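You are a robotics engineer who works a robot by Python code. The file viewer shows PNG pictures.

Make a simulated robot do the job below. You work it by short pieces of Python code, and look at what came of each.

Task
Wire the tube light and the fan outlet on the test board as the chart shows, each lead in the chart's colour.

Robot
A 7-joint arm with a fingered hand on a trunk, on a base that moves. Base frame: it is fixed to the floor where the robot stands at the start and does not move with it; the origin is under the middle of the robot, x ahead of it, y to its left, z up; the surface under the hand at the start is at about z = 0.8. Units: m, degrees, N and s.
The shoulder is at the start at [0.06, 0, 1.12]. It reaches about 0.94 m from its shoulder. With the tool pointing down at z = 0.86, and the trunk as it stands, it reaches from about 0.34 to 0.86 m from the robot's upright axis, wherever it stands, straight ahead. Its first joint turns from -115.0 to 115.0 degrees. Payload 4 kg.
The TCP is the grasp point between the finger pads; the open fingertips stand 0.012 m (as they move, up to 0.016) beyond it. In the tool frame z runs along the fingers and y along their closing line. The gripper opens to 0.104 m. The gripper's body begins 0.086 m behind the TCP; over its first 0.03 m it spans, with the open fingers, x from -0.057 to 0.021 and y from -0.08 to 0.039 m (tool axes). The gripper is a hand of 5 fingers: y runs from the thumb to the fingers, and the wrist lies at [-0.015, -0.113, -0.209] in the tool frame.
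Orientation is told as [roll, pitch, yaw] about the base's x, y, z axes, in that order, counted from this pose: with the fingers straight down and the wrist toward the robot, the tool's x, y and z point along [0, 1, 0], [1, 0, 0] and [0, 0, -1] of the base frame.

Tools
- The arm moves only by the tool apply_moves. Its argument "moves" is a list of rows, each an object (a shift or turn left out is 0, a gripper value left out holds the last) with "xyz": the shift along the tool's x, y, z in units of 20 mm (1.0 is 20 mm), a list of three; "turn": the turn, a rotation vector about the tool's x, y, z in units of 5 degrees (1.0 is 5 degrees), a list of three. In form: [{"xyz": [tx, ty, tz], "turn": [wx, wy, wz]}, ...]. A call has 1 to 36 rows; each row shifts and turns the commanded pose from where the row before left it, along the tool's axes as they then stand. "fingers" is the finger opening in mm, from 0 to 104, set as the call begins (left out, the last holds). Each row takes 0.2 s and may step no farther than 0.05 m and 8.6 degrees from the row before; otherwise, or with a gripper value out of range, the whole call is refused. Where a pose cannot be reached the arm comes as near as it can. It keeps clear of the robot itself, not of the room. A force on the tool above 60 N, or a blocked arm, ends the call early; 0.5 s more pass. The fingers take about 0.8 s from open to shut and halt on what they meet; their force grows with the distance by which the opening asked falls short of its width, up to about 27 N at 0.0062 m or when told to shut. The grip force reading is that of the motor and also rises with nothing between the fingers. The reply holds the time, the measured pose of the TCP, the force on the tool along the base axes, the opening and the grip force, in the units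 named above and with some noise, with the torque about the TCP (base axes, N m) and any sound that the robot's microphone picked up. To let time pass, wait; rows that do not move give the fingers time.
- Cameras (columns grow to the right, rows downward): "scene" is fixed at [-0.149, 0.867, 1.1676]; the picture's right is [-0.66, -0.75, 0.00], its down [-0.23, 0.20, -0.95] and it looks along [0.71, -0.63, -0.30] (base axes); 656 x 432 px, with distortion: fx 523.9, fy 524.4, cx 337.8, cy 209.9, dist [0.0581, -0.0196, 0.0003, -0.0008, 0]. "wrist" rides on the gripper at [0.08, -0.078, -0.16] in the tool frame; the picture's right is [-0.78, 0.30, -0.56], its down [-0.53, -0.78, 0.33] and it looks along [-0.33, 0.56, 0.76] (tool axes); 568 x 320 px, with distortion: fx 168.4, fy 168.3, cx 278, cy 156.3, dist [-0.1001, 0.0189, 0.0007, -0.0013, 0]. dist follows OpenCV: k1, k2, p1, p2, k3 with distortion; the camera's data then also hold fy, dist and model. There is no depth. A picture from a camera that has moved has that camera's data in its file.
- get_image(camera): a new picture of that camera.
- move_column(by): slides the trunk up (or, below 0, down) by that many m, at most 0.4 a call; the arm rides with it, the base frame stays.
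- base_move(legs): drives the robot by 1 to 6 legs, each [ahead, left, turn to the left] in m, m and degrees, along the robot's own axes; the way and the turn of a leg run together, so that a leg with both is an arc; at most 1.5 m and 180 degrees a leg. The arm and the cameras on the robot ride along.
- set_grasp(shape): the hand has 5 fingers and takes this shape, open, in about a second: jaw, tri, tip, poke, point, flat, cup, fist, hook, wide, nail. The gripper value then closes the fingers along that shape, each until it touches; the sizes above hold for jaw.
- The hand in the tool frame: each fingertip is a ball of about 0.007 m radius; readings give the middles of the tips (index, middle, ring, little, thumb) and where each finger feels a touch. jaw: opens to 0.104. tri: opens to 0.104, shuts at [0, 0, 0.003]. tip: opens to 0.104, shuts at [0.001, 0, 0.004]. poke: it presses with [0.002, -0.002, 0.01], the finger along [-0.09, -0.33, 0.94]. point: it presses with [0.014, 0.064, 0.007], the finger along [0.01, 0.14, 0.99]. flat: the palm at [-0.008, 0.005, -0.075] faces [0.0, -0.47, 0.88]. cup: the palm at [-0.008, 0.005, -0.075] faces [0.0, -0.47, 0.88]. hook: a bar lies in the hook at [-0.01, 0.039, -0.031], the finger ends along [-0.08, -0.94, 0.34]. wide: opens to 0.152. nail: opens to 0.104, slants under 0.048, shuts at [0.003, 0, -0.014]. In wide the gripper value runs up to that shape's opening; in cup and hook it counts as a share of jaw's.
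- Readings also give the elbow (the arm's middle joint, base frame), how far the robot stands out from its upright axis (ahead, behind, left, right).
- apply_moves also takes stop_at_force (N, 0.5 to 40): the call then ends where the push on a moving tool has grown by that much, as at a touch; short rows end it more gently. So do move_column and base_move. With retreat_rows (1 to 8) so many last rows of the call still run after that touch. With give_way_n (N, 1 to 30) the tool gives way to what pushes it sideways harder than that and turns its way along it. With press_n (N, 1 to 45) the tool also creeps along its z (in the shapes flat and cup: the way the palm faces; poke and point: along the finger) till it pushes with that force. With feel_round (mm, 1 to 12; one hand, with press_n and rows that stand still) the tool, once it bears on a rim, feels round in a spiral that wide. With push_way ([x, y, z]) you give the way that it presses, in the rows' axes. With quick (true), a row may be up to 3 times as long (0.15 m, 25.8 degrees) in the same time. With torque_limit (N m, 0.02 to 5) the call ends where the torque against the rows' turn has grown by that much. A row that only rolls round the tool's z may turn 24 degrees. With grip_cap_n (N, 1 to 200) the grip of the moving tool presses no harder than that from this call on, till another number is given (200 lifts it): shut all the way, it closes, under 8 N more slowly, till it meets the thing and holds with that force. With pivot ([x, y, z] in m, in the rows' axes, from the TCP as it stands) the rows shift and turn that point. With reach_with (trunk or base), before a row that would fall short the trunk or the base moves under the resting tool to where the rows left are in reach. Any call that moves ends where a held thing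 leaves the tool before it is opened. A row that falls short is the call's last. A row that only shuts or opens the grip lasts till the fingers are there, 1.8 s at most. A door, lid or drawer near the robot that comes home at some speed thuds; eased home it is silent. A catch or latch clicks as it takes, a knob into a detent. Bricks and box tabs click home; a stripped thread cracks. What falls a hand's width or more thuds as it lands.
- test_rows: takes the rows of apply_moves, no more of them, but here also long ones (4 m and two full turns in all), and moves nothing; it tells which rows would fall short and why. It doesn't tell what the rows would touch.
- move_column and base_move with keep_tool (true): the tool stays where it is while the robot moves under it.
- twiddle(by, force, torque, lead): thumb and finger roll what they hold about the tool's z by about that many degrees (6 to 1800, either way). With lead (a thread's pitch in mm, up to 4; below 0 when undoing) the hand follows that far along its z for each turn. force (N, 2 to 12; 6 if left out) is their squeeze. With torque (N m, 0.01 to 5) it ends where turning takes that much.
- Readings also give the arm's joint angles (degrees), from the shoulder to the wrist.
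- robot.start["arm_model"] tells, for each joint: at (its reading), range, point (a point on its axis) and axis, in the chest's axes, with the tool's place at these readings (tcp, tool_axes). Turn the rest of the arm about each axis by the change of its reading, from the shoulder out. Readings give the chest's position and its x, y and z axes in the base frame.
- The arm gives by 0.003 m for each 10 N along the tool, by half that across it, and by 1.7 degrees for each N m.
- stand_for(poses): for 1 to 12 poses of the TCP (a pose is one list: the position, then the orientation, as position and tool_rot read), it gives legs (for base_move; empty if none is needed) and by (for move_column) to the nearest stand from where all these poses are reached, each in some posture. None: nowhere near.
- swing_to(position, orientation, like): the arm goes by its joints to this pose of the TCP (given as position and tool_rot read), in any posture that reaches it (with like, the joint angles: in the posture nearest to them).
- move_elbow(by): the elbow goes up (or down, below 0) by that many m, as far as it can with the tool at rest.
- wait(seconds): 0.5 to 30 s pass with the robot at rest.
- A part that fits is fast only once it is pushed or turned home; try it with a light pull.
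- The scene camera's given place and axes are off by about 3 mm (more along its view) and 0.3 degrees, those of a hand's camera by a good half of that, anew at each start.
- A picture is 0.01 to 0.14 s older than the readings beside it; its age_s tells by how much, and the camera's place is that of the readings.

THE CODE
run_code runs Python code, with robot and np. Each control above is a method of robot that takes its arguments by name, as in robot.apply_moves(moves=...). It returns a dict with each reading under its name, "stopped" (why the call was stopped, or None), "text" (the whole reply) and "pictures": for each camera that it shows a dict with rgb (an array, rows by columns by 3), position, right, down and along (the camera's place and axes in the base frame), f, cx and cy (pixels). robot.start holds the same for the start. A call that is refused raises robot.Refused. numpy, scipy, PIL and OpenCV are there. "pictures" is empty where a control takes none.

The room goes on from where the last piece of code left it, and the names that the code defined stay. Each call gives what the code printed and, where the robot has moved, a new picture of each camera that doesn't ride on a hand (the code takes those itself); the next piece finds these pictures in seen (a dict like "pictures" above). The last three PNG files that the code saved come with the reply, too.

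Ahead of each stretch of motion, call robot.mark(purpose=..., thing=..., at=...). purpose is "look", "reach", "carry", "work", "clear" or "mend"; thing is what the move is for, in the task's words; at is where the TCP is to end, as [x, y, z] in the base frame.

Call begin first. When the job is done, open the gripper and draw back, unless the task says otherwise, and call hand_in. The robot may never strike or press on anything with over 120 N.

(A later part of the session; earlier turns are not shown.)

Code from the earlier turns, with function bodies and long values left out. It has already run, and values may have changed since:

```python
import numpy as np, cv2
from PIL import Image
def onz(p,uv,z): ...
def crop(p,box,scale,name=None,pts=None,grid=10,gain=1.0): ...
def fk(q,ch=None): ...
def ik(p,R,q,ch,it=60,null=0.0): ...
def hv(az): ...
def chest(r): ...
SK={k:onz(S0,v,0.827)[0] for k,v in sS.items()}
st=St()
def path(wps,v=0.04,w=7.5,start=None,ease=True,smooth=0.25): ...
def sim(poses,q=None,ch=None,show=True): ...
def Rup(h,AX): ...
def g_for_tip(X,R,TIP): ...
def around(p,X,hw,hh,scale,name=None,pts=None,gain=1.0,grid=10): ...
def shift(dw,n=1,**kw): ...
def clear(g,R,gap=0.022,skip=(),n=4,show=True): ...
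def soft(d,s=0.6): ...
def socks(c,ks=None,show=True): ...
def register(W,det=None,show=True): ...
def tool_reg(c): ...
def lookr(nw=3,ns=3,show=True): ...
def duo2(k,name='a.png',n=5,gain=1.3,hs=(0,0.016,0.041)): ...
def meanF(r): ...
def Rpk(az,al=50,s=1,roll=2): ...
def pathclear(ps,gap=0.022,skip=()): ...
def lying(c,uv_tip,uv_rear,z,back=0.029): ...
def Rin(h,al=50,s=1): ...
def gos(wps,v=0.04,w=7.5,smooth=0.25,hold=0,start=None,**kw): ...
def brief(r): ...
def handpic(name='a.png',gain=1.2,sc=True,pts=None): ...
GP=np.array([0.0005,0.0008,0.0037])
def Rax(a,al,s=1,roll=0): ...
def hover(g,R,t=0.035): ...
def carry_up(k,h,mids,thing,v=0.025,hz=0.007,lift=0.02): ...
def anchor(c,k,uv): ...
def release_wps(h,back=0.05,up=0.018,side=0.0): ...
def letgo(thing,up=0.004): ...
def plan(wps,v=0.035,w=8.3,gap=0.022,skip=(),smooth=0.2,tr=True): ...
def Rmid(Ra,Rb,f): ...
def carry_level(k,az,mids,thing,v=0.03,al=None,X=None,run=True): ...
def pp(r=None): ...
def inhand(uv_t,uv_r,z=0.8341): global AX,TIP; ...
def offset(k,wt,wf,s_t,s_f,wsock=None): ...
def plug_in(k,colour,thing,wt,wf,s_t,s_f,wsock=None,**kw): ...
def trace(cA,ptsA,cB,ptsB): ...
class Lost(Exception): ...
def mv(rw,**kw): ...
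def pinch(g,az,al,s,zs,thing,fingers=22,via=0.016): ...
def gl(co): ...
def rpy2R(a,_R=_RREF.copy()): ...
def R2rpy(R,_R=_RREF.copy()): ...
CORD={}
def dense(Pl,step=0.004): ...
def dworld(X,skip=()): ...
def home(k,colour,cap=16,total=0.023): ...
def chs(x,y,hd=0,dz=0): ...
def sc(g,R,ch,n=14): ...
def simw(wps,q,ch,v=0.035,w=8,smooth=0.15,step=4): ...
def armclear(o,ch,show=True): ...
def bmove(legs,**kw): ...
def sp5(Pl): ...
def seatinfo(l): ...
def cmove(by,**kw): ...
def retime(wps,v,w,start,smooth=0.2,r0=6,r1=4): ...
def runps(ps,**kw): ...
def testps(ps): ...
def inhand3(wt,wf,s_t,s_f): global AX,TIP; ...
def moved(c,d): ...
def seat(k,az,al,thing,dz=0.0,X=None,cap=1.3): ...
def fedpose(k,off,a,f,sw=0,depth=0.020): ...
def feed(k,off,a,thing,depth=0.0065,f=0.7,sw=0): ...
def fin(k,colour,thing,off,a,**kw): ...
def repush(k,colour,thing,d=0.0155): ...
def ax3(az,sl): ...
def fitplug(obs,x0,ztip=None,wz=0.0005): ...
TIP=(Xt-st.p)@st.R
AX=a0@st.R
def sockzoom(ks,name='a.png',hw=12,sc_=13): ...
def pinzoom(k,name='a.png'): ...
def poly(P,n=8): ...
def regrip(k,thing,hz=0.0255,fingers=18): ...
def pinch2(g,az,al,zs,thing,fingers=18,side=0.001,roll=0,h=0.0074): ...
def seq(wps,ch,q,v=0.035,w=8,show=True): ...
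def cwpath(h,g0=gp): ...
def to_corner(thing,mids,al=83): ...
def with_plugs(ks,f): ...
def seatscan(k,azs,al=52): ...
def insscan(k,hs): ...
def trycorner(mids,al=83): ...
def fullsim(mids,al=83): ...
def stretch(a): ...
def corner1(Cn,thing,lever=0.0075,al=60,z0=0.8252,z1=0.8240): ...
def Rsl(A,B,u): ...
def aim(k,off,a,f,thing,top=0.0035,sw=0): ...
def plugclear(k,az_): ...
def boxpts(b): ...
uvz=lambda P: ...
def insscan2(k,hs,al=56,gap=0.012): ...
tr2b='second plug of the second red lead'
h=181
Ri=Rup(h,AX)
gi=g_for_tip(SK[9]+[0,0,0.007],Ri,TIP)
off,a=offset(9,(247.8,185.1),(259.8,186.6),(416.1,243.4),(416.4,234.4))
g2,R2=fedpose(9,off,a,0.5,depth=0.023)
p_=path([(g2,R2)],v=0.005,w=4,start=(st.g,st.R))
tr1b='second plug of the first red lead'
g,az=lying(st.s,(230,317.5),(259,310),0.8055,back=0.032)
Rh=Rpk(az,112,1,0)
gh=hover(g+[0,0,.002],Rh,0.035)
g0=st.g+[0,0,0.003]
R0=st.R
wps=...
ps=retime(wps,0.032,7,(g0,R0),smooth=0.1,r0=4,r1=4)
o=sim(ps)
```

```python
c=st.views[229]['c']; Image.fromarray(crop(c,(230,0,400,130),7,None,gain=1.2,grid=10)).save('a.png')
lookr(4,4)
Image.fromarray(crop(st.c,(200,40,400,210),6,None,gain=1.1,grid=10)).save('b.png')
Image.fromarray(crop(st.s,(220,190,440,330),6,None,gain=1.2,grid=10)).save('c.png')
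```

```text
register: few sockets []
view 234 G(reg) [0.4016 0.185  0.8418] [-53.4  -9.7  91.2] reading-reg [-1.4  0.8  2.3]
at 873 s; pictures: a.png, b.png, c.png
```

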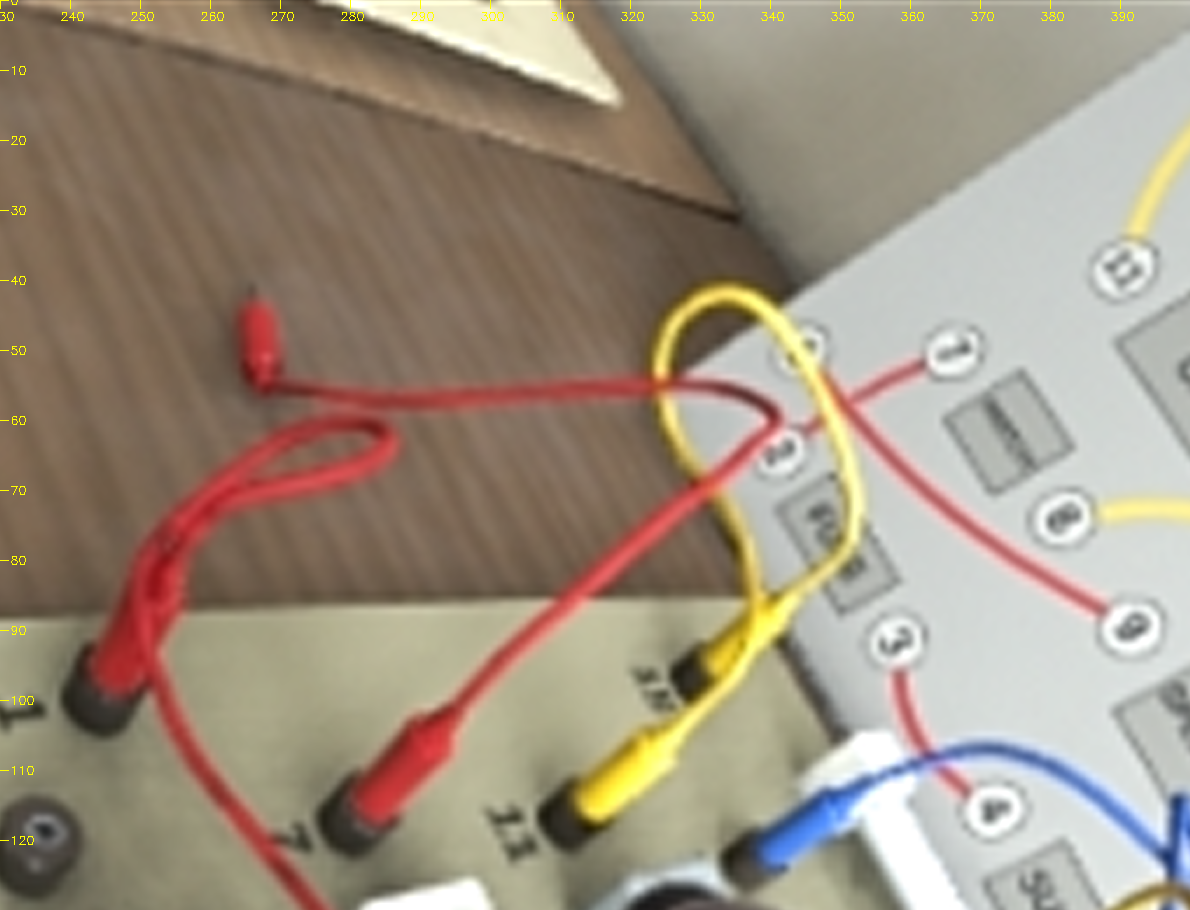

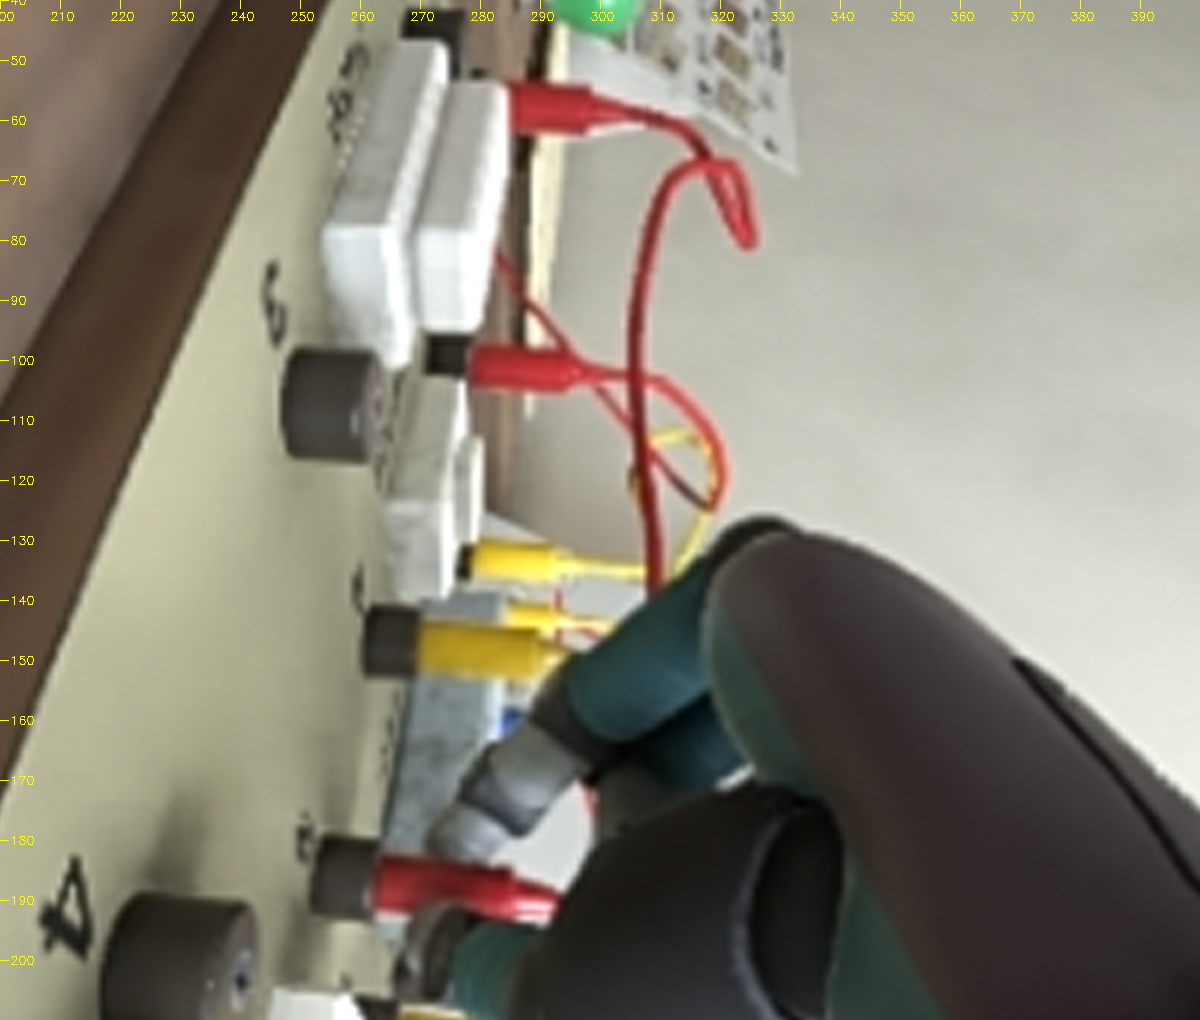

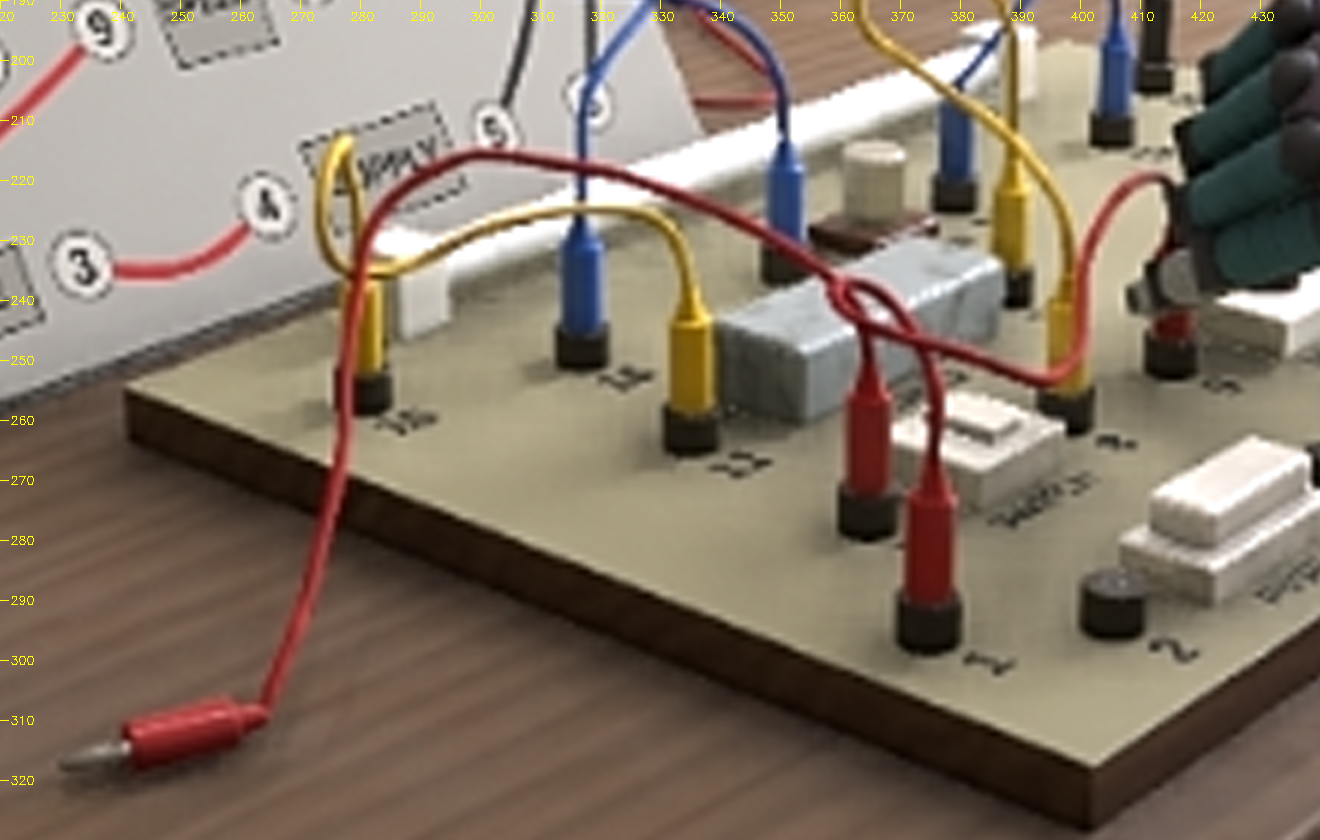

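```python
c=st.views[229]['c']
A1=trace(st.s,[(264,308),(270,292),(275,274),(277.5,256),(279.5,238),(284,224),(292,217.5)],c,[(268,55.3),(285,57.5),(300,56.3),(324,54.5),(335,55.5),(341,59)])
A2=trace(st.s,[(305,216),(322,219),(340,226),(354,233),(362,241),(364.5,252)],c,[(341,59),(338,64),(322,76),(308,89),(300,96),(294,103)])
print(A1.round(3)); print(A2.round(3))
B1=trace(st.c,[(302,58.5),(312,60.5),(319,67),(322,75)],st.s,[(375.5,267),(376,257),(373.5,247),(369,240),(363,237)])
B2=trace(st.c,[(324,72),(320,67),(313,69),(309,76),(306.5,90),(306,105),(308,125),(309,138)],st.s,[(359,239),(362,243),(374,247),(386,251.5),(395,253.5),(399.5,248),(401,233),(405,224),(411,219.5)])
print(B1.round(3)); print(B2.round(3))
```

```text
[[0.424 0.491 0.805 0.   ]
 [0.434 0.473 0.821 0.   ]
 [0.446 0.455 0.84  0.   ]
 [0.46  0.44  0.86  0.   ]
 [0.475 0.424 0.881 0.   ]
 [0.485 0.408 0.898 0.   ]
 [0.485 0.392 0.905 0.   ]]
[[0.467 0.38  0.909 0.   ]
 [0.444 0.364 0.906 0.   ]
 [0.418 0.35  0.898 0.   ]
 [0.399 0.338 0.889 0.   ]
 [0.387 0.332 0.878 0.   ]
 [0.384 0.33  0.86  0.   ]]
[[0.329 0.361 0.861 0.002]
 [0.33  0.359 0.875 0.   ]
 [0.338 0.356 0.886 0.   ]
 [0.349 0.353 0.892 0.   ]]
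[[0.351 0.369 0.897 0.   ]
 [0.337 0.354 0.888 0.   ]
 [0.33  0.331 0.876 0.   ]
 [0.332 0.314 0.871 0.   ]
 [0.342 0.296 0.869 0.   ]
 [0.354 0.281 0.87  0.   ]
 [0.37  0.261 0.875 0.   ]
 [0.379 0.248 0.878 0.   ]]
at 873 s; pictures: none, as the robot has not moved
```

```python
CORD['r7']=poly(np.vstack([A1[:,:3],A2[:,:3]]))
CORD['r19']=poly(np.vstack([B1[:,:3],[[0.357,0.362,0.896]],B2[:,:3],[[0.388,0.225,0.888],[0.396,0.2,0.889],[0.401,0.187,0.875]]]))
for al in (83,88,92,100): print(al,clear(g+[0,0,0.001],Rpk(az,al,1,0),0.018,show=False)[:4])
Rh=Rpk(az,90,1,0); gh=hover(g+[0,0,.002],Rh,0.035); print(gh)
for Rv in (Rpk(150,105,1,0),Rpk(135,100,1,0)):
    wps=[(g0+hv(181)*0.028+[0,0,0.008],R0),(np.array([0.335,0.19,0.91]),Rmid(R0,Rv,0.35)),(np.array([0.32,0.29,0.965]),Rv),(np.array([0.345,0.46,0.94]),Rmid(Rv,Rh,0.6)),(gh+[-0.015,0.004,0.022],Rmid(Rv,Rh,0.97)),(gh,Rh)]
    ps=retime(wps,0.032,7,(g0,R0),smooth=0.1,r0=4,r1=4); o=sim(ps); print(np.round(o[:,5]),np.abs(np.diff(o[:,:7],axis=0)).max()); pathclear(ps[2:],0.02); testps(ps)
```

```text
83 [(1.5, 'curl', 'r7'), (11.8, 'index', 'table'), (12.4, 'tips', 'r7'), (16.0, 'thumb', 'table')]
88 [(5.7, 'curl', 'r7'), (11.7, 'index', 'table'), (12.4, 'tips', 'r7'), (16.2, 'thumb', 'table')]
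92 [(9.4, 'curl', 'r7'), (11.6, 'index', 'table'), (12.4, 'tips', 'r7'), (16.2, 'thumb', 'table')]
100 [(11.2, 'index', 'table'), (12.3, 'tips', 'r7'), (16.0, 'thumb', 'table'), (17.1, 'curl', 'r7')]
[0.417  0.5257 0.8374]
sim n 23 end [ -1.  98.  46.  92.  41. -68. -46.   0.] min [  -1.   65.   10.   89. -105.  -70.  -68.    0.] max [ 61.  98.  46. 133.  41. -32. -46.   0.]
[-55. -56. -55. -51. -47. -42. -37. -34. -32. -32. -39. -45. -51. -56. -61. -65. -68. -69. -70. -70. -69. -68. -68.] 13.734950154251337
path clearance [(20.0, 'tips', 'p9', 0), (27.1, 'tips', 'r19', 1), (35.5, 'tips', 'r7', 20)]
every row is in reach
sim n 24 end [ -1.  98.  46.  92.  41. -68. -46.   0.] min [  -1.   66.   10.   89. -105.  -70.  -68.    0.] max [ 62.  98.  46. 134.  41. -36. -46.   0.]
[-55. -56. -55. -52. -49. -45. -41. -39. -37. -37. -36. -37. -44. -51. -56. -62. -66. -69. -70. -70. -70. -69. -68. -68.] 12.62061798766085
path clearance [(19.3, 'tips', 'p9', 0), (25.0, 'tips', 'r19', 1), (33.8, 'tips', 'r19', 2)]
every row is in reach
at 873 s; pictures: scene
```

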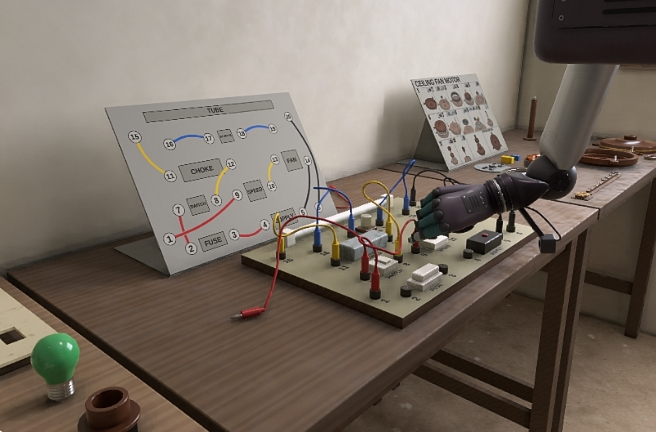

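```python
robot.mark(purpose='clear',thing=tr2b,at=[float(x) for x in wps[0][0]])
mv(shift([0,0,0.005],1),fingers=17)
st.g=g0
robot.mark(purpose='reach',thing=tr1b,at=[float(x) for x in gh])
runps(ps,fingers=18) if False else runps(ps); lookr(4,4)
a=around(st.c,g,45,32,10,gain=1.2); b=around(st.s,g,32,32,10,gain=1.2)
Image.fromarray(np.hstack([a,b])).save('a.png'); print(st.r['elbow'])
```

```text
t 874.1 G [0.401  0.1858 0.8429] F [-0.2  0.7  0.3] grip 0.1 d 33.2  q [58, 96, 13, 89, -106, -55, -59]   
t 880.2 G [0.4191 0.525  0.8356] F [ 0.1  0.1 -0.5] grip 0.0 d 33.1  q [0, 98, 47, 92, 40, -69, -48]   
register: few sockets []
view 235 G(reg) [0.4205 0.5248 0.8336] [ -0.3   0.4 -12.2] reading-reg [-1.5  0.3  2. ]
[0.3504, 0.2769, 1.285]
at 880 s; pictures: scene, a.png
```

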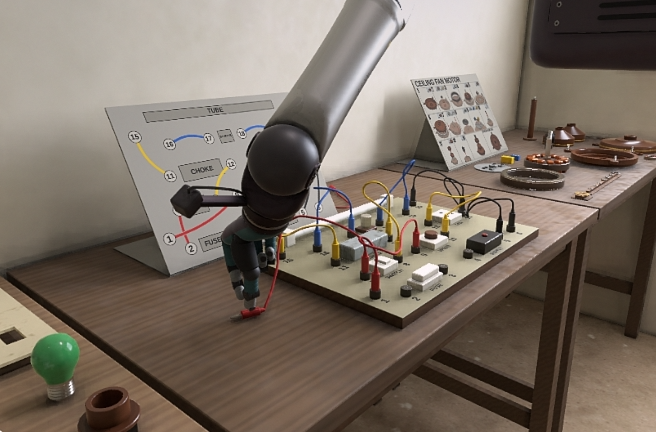

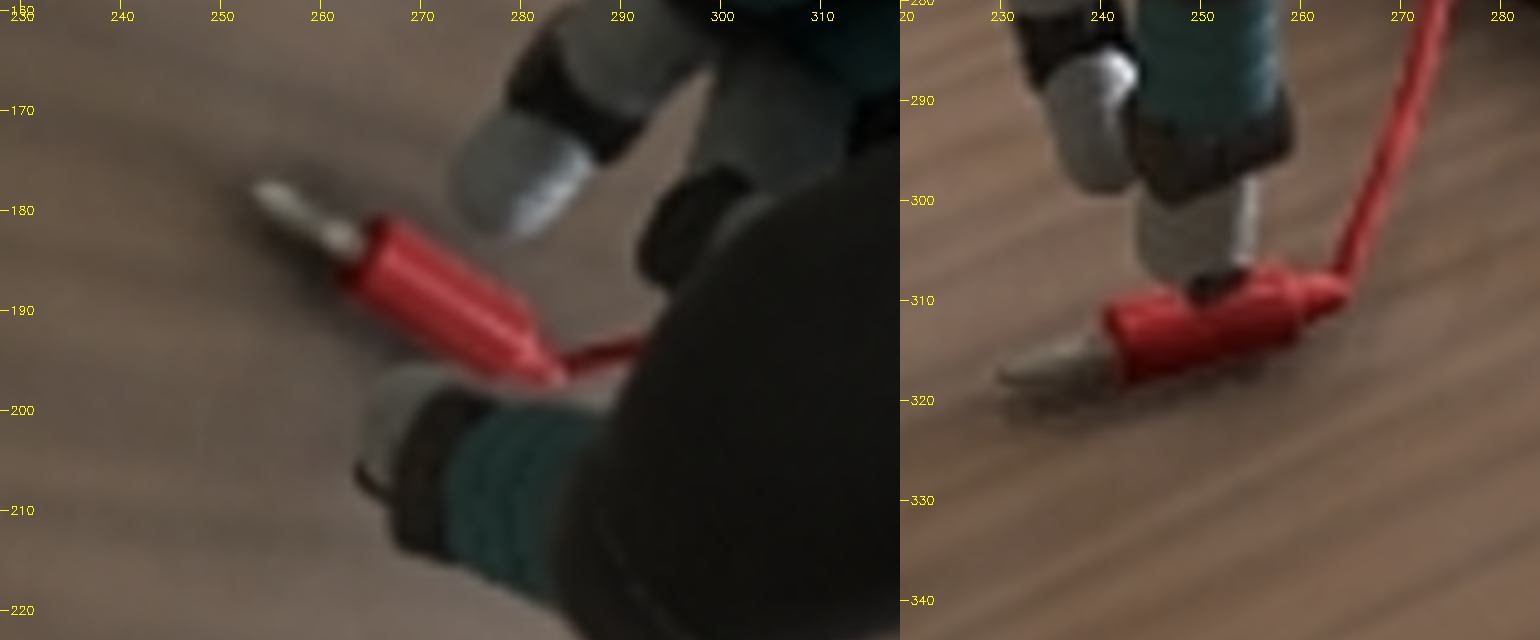

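```python
r=robot.move_elbow(by=0.08); st.r=r; st.log.append({k:v for k,v in r.items() if k!='pictures'}); brief(r); print(r['elbow'])
lookr(4,4)
a=around(st.c,g,45,32,10,gain=1.5); b=around(st.s,g,32,32,10,gain=1.2)
Image.fromarray(np.hstack([a,b])).save('a.png')
```

```text
t 881.2 G [0.4186 0.525  0.8344] F [0.3 0.5 0.5] grip 0.0 d 33.1  q [-10, 92, 34, 91, 47, -59, -37]   
[0.351, 0.341, 1.3385]
register: few sockets []
view 236 G(reg) [0.4209 0.5252 0.8333] [ -0.3   0.4 -12.1] reading-reg [-2.3 -0.2  1.1]
at 881 s; pictures: scene, a.png
```

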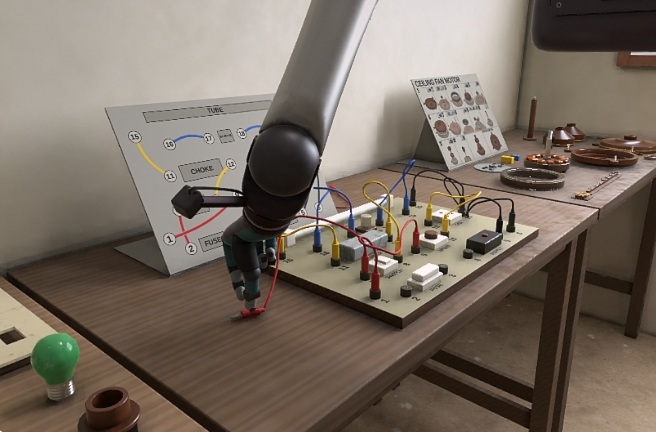

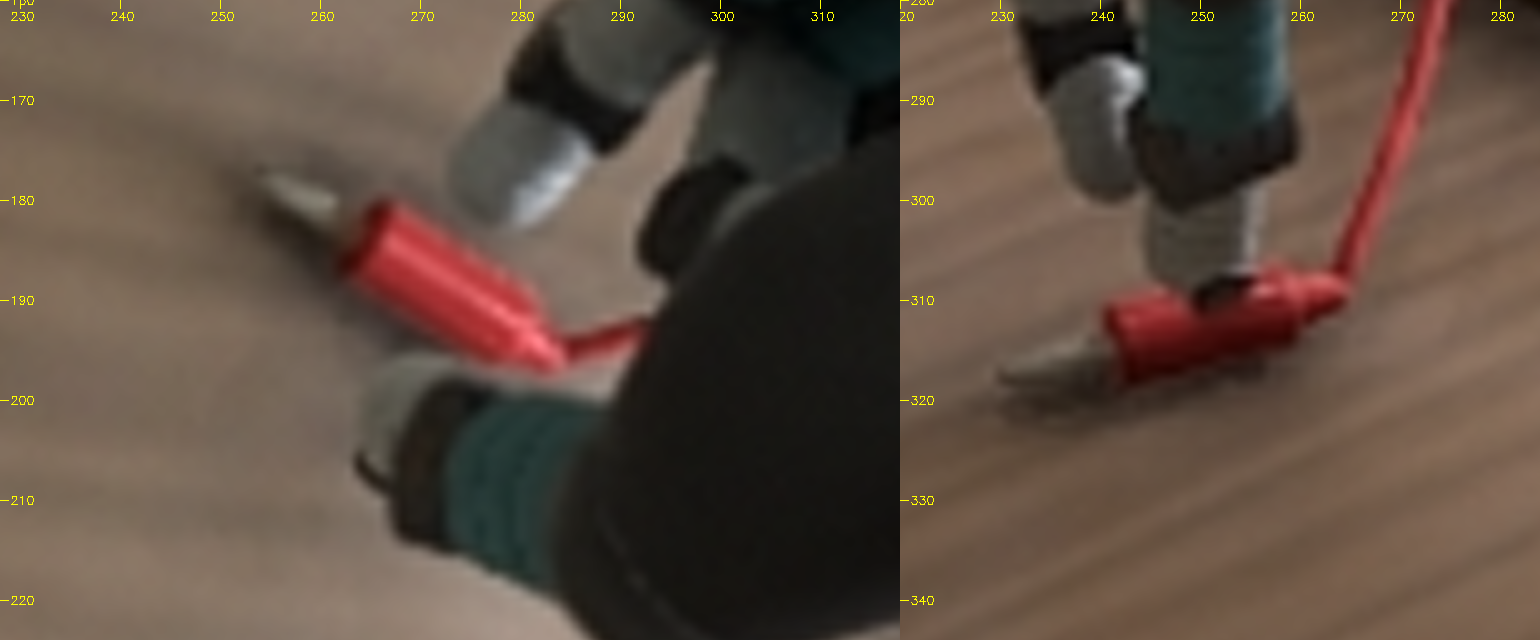

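```python
g,az=lying(st.c,(253.8,177.2),(279,192.5),0.8055,back=0.032)
r=pinch2(g,az,89,0.7993,tr1b,fingers=18,side=0.0005,h=0.0070)
lookr(4,3); handpic(); print(st.r['fingertips'],st.r['touch'])
del CORD['r7']
mids=[((0.40,0.485,0.91),88),((0.335,0.40,0.965),112),((0.297,0.30,0.945),136),((0.308,0.235,0.885),145)]
wps=carry_level(3,145,mids,tr1b,v=0.03,run=False)
ps=path(wps,v=0.03,w=8,start=(st.g,st.R),smooth=0.12); o=sim(ps); print(np.round(o[:,5]),np.round(o[:,3]),np.abs(np.diff(o[:,:7],axis=0)).max()); testps(ps)
```

```text
az 77.5 len 41.8 pinch [0.429  0.5095 0.8055]
t 882.5 G [0.427  0.5085 0.8086] F [-0.6 -0.2  2.9] grip 0.0 d 33.1 touch IT q [-9, 95, 32, 88, 44, -57, -34]   
t 883.5 G [0.4268 0.5089 0.8086] F [-1.3  0.2  5. ] grip 4.6 d 21.5 touch IT q [-9, 95, 32, 88, 43, -57, -34]   
883.5 touch dz [np.float64(-0.7), np.float64(-5.2)] d 21.5 gap 0.008 F 4.99 grip 4.6 Gz 0.8086
pp [ 0.0007 -0.0004  0.0037]
register: few sockets []
view 237 G(reg) [0.4275 0.5093 0.8075] [  1.1  -0.1 -12.4] reading-reg [-0.6 -0.5  1.1]
[[0.0009, 0.0101, 0.0041], [-0.0097, -0.0046, -0.0506], [-0.0253, -0.0073, -0.0587], [-0.0362, -0.0082, -0.0646], [0.0005, -0.0114, 0.0032]] [[0.0012, 0.0053, 0.0048], None, None, None, [0.0014, -0.0114, 0.0084]]
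sim n 17 end [ 68.  91.  34. 106. -68.   4. -50.   0.] min [ -8.  66.  22.  90. -68. -57. -50.   0.] max [ 68.  93.  34. 131.  44.   4. -34.   0.]
path clearance [(10.4, 'tips', 's3', 15), (17.3, 'tips', 'fusetop', 14), (36.6, 'tips', 'fusetop', 13)]
sim n 17 end [ 68.  91.  34. 106. -68.   4. -50.   0.] min [ -8.  66.  22.  90. -68. -57. -50.   0.] max [ 68.  93.  34. 131.  44.   4. -34.   0.]
[-57. -57. -56. -54. -52. -50. -48. -45. -42. -37. -32. -25. -19. -12.  -3.   3.   4.] [ 90.  95. 101. 107. 113. 119. 124. 128. 131. 131. 130. 128. 124. 119. 114. 109. 106.] 12.182714955984405
every row is in reach
at 884 s; pictures: scene, a.png
```

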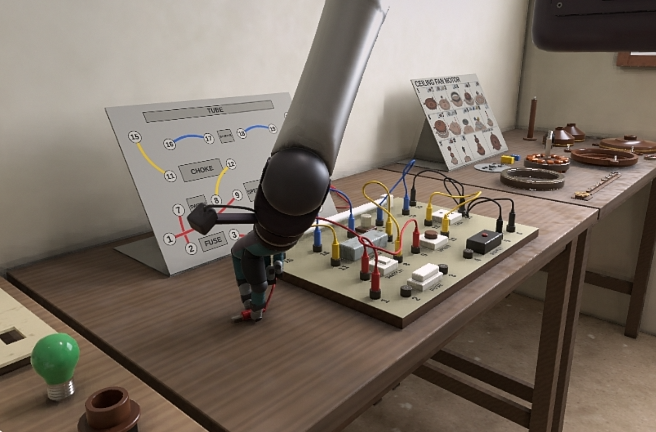

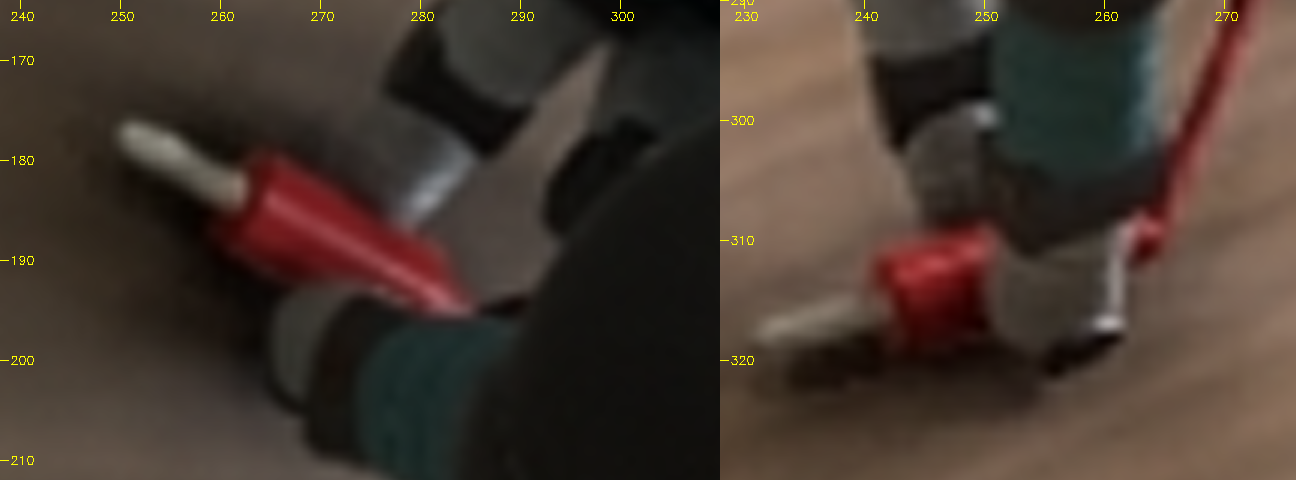

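```python
ch=chest(st.r)
for q0 in ([-18,90,22,88,48,-50,-25],[-26,88,12,88,52,-45,-15],[-34,88,0,88,55,-40,-5]):
    q,e=ik(st.g-st.R@GP,st.R,q0,ch,it=60); P_=fk(q,ch)[2]; print(np.round(q),'elbow',np.round(P_[3],3)); o=sim(ps,q=q)
print(st.r['elbow'])
robot.mark(purpose='carry',thing=tr1b+' to socket 3, to seat it',at=[float(SK[3][0]),float(SK[3][1]),0.846])
r=robot.move_elbow(by=0.1); st.r=r; st.log.append({k:v for k,v in r.items() if k!='pictures'}); brief(r); seatinfo(r); print(r['elbow'])
lookr(3,0); o=sim(ps); print(np.round(o[:,5]))
```

```text
[-18.  90.  22.  88.  48. -49. -25.] elbow [0.339 0.387 1.344]
sim n 17 end [ 46.  81.  14. 106. -87. -21. -12.   0.] min [-17.  63.  13.  90. -87. -50. -30.   0.] max [ 46.  88.  23. 131.  49. -21. -12.   0.]
[-26.  88.  12.  88.  52. -43. -17.] elbow [0.32  0.435 1.361]
sim n 17 end [ 30.  80.  -1. 106. -79. -37.  -8.   0.] min [-26.  61.  -1.  90. -79. -43. -18.   0.] max [ 30.  85.  13. 131.  52. -36.  -8.   0.]
[-36.  86.   2.  88.  55. -35.  -8.] elbow [0.291 0.483 1.368]
sim n 17 end [ 18.  81. -11. 106. -73. -48.  -4.   0.] min [-36.  60. -11.  90. -73. -48.  -8.   0.] max [ 18.  84.   4. 131.  55. -34.  -3.   0.]
[0.3515, 0.3312, 1.3212]
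t 884.4 G [0.4271 0.5104 0.8085] F [-1.8  0.   5.5] grip 5.4 d 21.5 touch IT q [-10, 94, 31, 88, 44, -56, -32]   ['out of reach, approached as far as the arm can: row 1']
884.4 touch dz [np.float64(-1.4), np.float64(-5.9)] d 21.5 gap 0.0079 F 5.5 grip 5.4 Gz 0.8085
[0.3512, 0.3411, 1.3216]
register: few sockets []
view 238 G(reg) [0.4275 0.5096 0.8075] [  1.   -0.  -12.4] reading-reg [-0.4  0.7  1. ]
sim n 17 end [ 69.  92.  35. 106. -73.   5. -45.   0.] min [-10.  65.  21.  90. -73. -56. -45.   0.] max [ 69.  92.  35. 131.  45.   5. -33.   0.]
[-56. -56. -54. -53. -51. -49. -48. -45. -42. -38. -32. -26. -20. -14.  -4.   4.   5.]
at 884 s; pictures: scene
```

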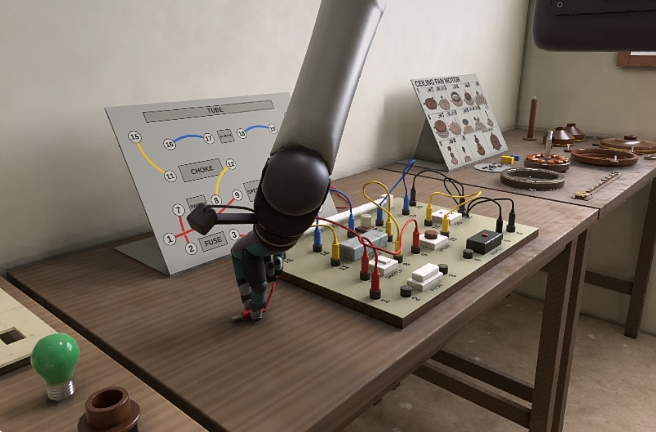

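```python
print(r['text'][:400])
r=robot.move_elbow(by=0.035); st.r=r; st.log.append({k:v for k,v in r.items() if k!='pictures'}); brief(r); seatinfo(r); print(r['elbow'])
lookr(3,0); o=sim(ps); print(np.round(o[:,5]))
```

```text
t: 884.4
position: [0.4262, 0.51, 0.8122]
tool_rot: [1.0, 0.1, -12.7]
wrist_force: [-1.8, 0.0, 5.5]
wrist_torque: [0.02, 0.06, -0.01]
finger_gap: 0.0079
grasp_force: 5.4
shape: tip
fingertips: [[0.0009, 0.0101, 0.0041], [-0.0086, -0.0035, -0.0557], [-0.0239, -0.0059, -0.0631], [-0.0363, -0.006, -0.0685], [0.0005, -0.0114, 0.0032]]
touch: [[0.0013, 0.0054, 0.0055], -, -, -, [0.0014, -0.0105, 0.0091
t 885.2 G [0.4271 0.5104 0.8085] F [-0.9  1.1  5.6] grip 4.9 d 21.8 touch IT q [-13, 93, 28, 88, 45, -54, -30]   
885.2 touch dz [np.float64(-1.4), np.float64(-6.6)] d 21.8 gap 0.0079 F 5.6 grip 4.9 Gz 0.8085
[0.3469, 0.3562, 1.3311]
register: few sockets []
view 239 G(reg) [0.4275 0.5097 0.8075] [  1.1  -0.  -12.4] reading-reg [-0.4  0.6  1. ]
sim n 17 end [ 57.  85.  24. 106. -97. -10. -11.   0.] min [-12.  64.  18.  90. -97. -54. -37.   0.] max [ 58.  90.  28. 131.  46.  -8. -11.   0.]
[-54. -54. -52. -50. -49. -48. -47. -45. -42. -39. -34. -28. -23. -17.  -8.  -8. -10.]
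at 885 s; pictures: scene
```

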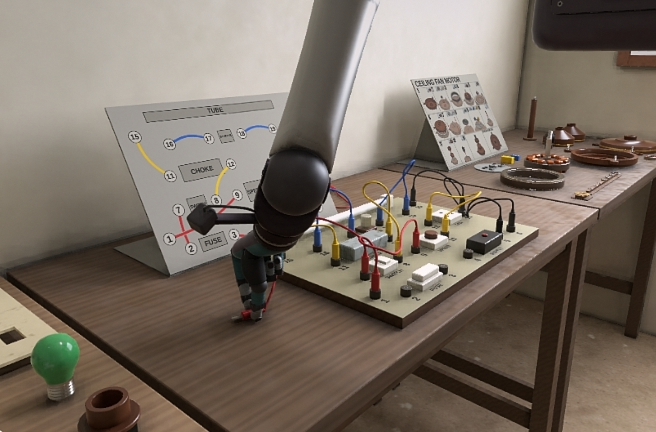

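```python
def tryc(mids,azf=145,al=89,v=0.03,w=8):
    Rs=Rpk(azf,al); X=SK[3]
    wps=[(st.g+[0,0,0.012],st.R),(st.g+[0,0,0.03],st.R)]+[(np.array(m),Rpk(a,l,1,ro)) for m,a,l,ro in mids]+[(X+[0,0,0.028],Rs),(X+[0,0,0.018],Rs)]
    ps=path(wps,v=v,w=w,start=(st.g,st.R),smooth=0.12); o=sim(ps); print('   ',np.round(o[:,5]),np.abs(np.diff(o[:,:7],axis=0)).max().round(1)); return wps,ps
tryc([((0.40,0.485,0.91),95,89,2),((0.335,0.40,0.965),130,89,2),((0.297,0.30,0.945),145,89,2),((0.308,0.235,0.885),145,89,2)])
tryc([((0.40,0.485,0.91),80,89,2),((0.335,0.40,0.965),90,89,2),((0.297,0.30,0.945),105,89,2),((0.308,0.235,0.885),135,89,2)])
tryc([((0.40,0.485,0.91),88,80,2),((0.335,0.40,0.965),112,72,2),((0.297,0.30,0.945),140,72,2),((0.308,0.235,0.885),145,82,2)])
tryc([((0.40,0.485,0.91),88,89,-4),((0.335,0.40,0.965),112,89,-12),((0.297,0.30,0.945),140,89,-12),((0.308,0.235,0.885),145,89,-4)])
tryc([((0.40,0.485,0.91),88,89,8),((0.335,0.40,0.965),112,89,14),((0.297,0.30,0.945),140,89,14),((0.308,0.235,0.885),145,89,6)])
tryc([((0.40,0.485,0.91),88,85,2),((0.335,0.40,0.965),112,82,2),((0.297,0.30,0.945),135,82,2),((0.308,0.235,0.885),140,83,2)],azf=140,al=83);
```

```text
sim n 17 end [ 69.  92.  34. 106. -70.   5. -47.   0.] min [-12.  64.  23.  90. -70. -54. -47.   0.] max [ 69.  92.  34. 128.  46.   5. -30.   0.]
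    [-54. -53. -50. -47. -45. -42. -39. -35. -31. -28. -23. -18. -14.  -9.  -3.   3.   5.] 11.0
sim n 18 end [ 41.  80.   9. 106. -84. -26. -11.   0.] min [-12.  66.   8.  90. -84. -55. -30.   0.] max [ 41.  90.  30. 135.  48. -26. -11.   0.]
    [-54. -54. -54. -54. -54. -54. -54. -55. -54. -54. -53. -51. -46. -41. -36. -30. -26. -26.] 16.6
sim n 17 end [ 69.  92.  34. 106. -71.   5. -47.   0.] min [-12.  70.  27.  90. -71. -54. -48.   0.] max [ 73.  92.  44. 126.  46.  17. -21.   0.]
    [-54. -53. -51. -49. -46. -43. -38. -33. -24. -14.  -1.  14.  16.  17.  16.   8.   5.] 14.8
sim n 17 end [ 17.  81. -13. 106. -73. -49.  -4.   0.] min [-12.  71. -13.  90. -74. -67. -30.   0.] max [ 20.  90.  28. 133.  46. -49.  -4.   0.]
    [-54. -55. -56. -57. -59. -62. -65. -67. -67. -65. -63. -61. -59. -57. -55. -50. -49.] 15.6
sim n 17 end [ 66.  90.  32. 106. -35.   2. -81.   0.] min [-12.  60.  23.  90. -35. -54. -81.   0.] max [ 66.  90.  32. 127.  48.   2. -30.   0.]
    [-54. -52. -48. -44. -40. -36. -32. -28. -25. -22. -19. -14. -12.  -9.  -4.   1.   2.] 9.9
sim n 17 end [ 74.  96.  40. 104. -69.  13. -46.   0.] min [-12.  66.  23.  90. -69. -54. -46.   0.] max [ 74.  96.  40. 129.  46.  13. -27.   0.]
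    [-54. -53. -52. -50. -48. -46. -43. -40. -36. -30. -24. -16. -10.  -2.   8.  13.  13.] 12.5
at 885 s; pictures: none, as the robot has not moved
```

```python
wps,ps=tryc([((0.40,0.485,0.91),84,89,-1),((0.335,0.40,0.965),100,89,-5),((0.297,0.30,0.945),124,89,-5),((0.308,0.235,0.885),142,89,0)]); pathclear(ps[1:],0.012)
o=sim(ps,show=False)
if o[:,5].max()<-20 and testps(ps):
    robot.mark(purpose='carry',thing=tr1b+' to socket 3, to seat it',at=[float(SK[3][0]),float(SK[3][1]),0.846])
    gos(wps[:1],v=0.006); gos(wps[1:],v=0.03,w=8,smooth=0.12)
    lookr(4,4); seatinfo(st.r); print(pp())
    a=around(st.c,st.g,45,32,10,gain=1.1,pts=np.array([SK[3]])); b=around(st.s,st.g,32,32,10,gain=1.2,pts=np.array([SK[3]]))
    Image.fromarray(np.hstack([a,b])).save('a.png')
    Image.fromarray(crop(st.s,(300,160,480,310),6,None,gain=1.2,grid=10)).save('b.png')
```

```text
sim n 17 end [ 27.  80.  -4. 106. -77. -40.  -7.   0.] min [-12.  68.  -4.  90. -77. -61. -30.   0.] max [ 28.  90.  28. 134.  46. -40.  -7.   0.]
    [-54. -54. -55. -56. -56. -58. -60. -61. -61. -59. -57. -54. -49. -45. -42. -40. -40.] 14.2
path clearance [(10.4, 'tips', 's3', 15), (17.3, 'tips', 'fusetop', 14), (37.0, 'tips', 'fusetop', 13)]
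every row is in reach
t 886.3 G [0.4245 0.5087 0.8196] F [-0.7  0.5  0.3] grip 4.9 d 22.1 touch IT q [-13, 91, 28, 90, 46, -54, -30]   
t 890.4 G [0.315  0.2199 0.8481] F [-0.4  0.5  0.1] grip 4.9 d 22.1 touch IT q [29, 78, -2, 108, -77, -38, -8]   
register: few sockets [4]
reg n 1 rot [ 0.05 -0.07  0.04] mm [-1.  -0.4  0.3] med res 0.13
view 240 G(reg) [0.3138 0.2203 0.8456] [ 0.9  2.1 54.8] reading-reg [ 1.2 -0.5  2.5]
890.4 touch dz [np.float64(-0.2), np.float64(-1.7)] d 22.1 gap 0.008 F 0.1 grip 4.9 Gz 0.8481
[ 0.0004 -0.0007  0.0037]
at 891 s; pictures: scene, a.png, b.png
```

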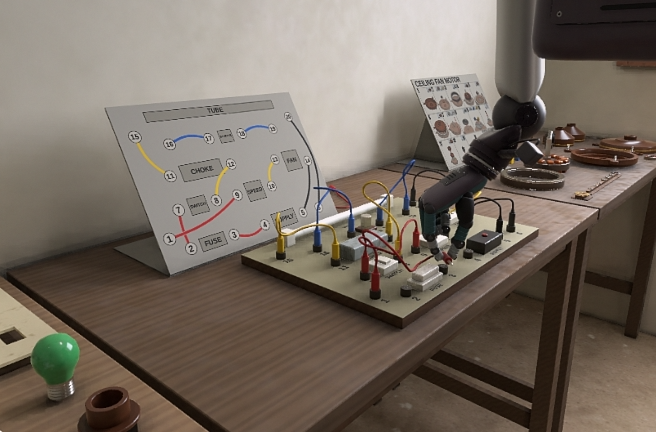

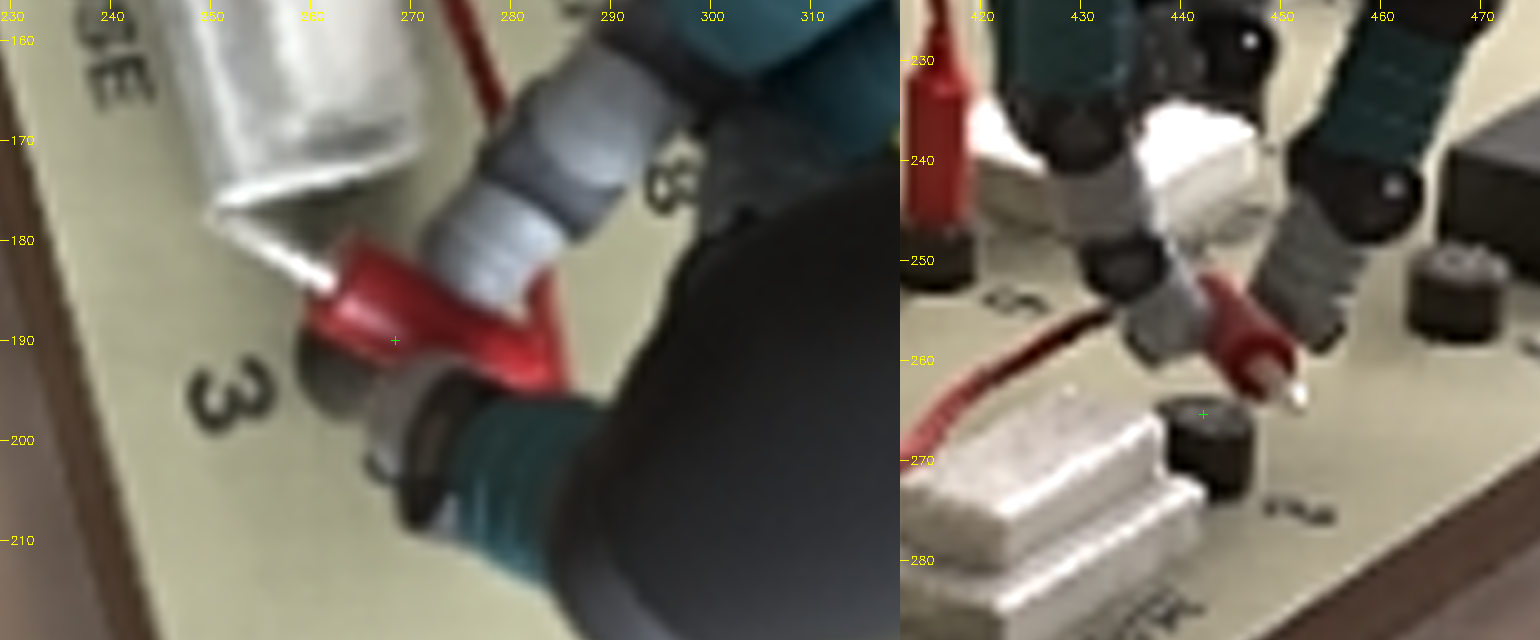

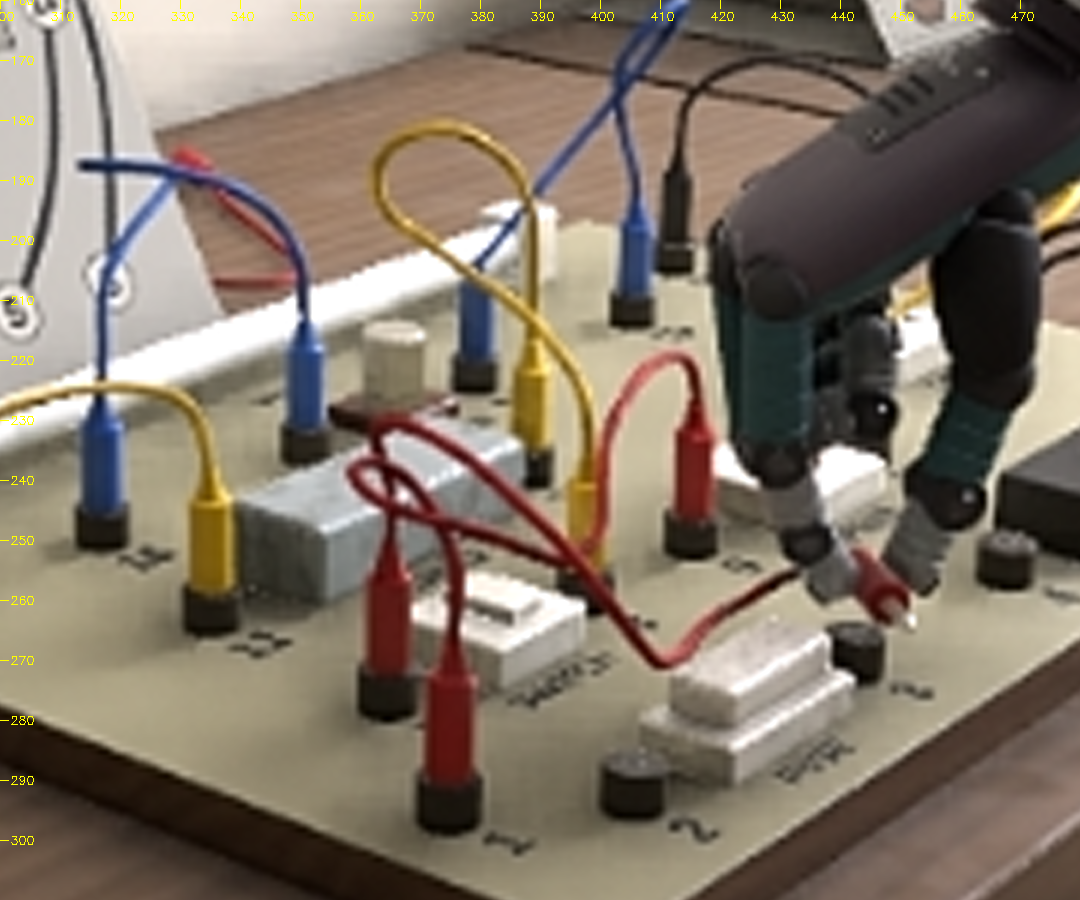

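```python
seat(3,145,52,tr1b,dz=0.0004); print(st.r['fingertips'][0],st.r['fingertips'][4])
Image.fromarray(crop(st.c,(190,60,370,230),6,None,gain=1.1,grid=10)).save('c.png')
```

```text
t 892.0 G [0.3172 0.2217 0.8378] F [-0.7 -0.9  2. ] grip 5.0 d 22.1 touch IT q [29, 80, -1, 106, -77, -37, -9]   
t 893.9 G [0.318  0.2217 0.838 ] F [-2.2  2.5  9.3] grip 1.0 d 20.6 touch ILT q [21, 91, -14, 77, -117, -66, 58]   
register: few sockets []
view 241 G(reg) [0.3174 0.2229 0.8381] [37.   1.8 55.4] reading-reg [ 0.5 -1.2 -0.1]
pinch above the plug axis, mm: 4.0 pp [0.0009 0.0001 0.0035]
893.9 touch dz [np.float64(0.4), np.float64(-1.1)] d 20.6 gap 0.0046 F 9.28 grip 1.0 Gz 0.838
[0.0009, 0.0101, 0.0041] [0.0008, -0.0105, 0.0029]
at 894 s; pictures: scene, a.png, c.png
```

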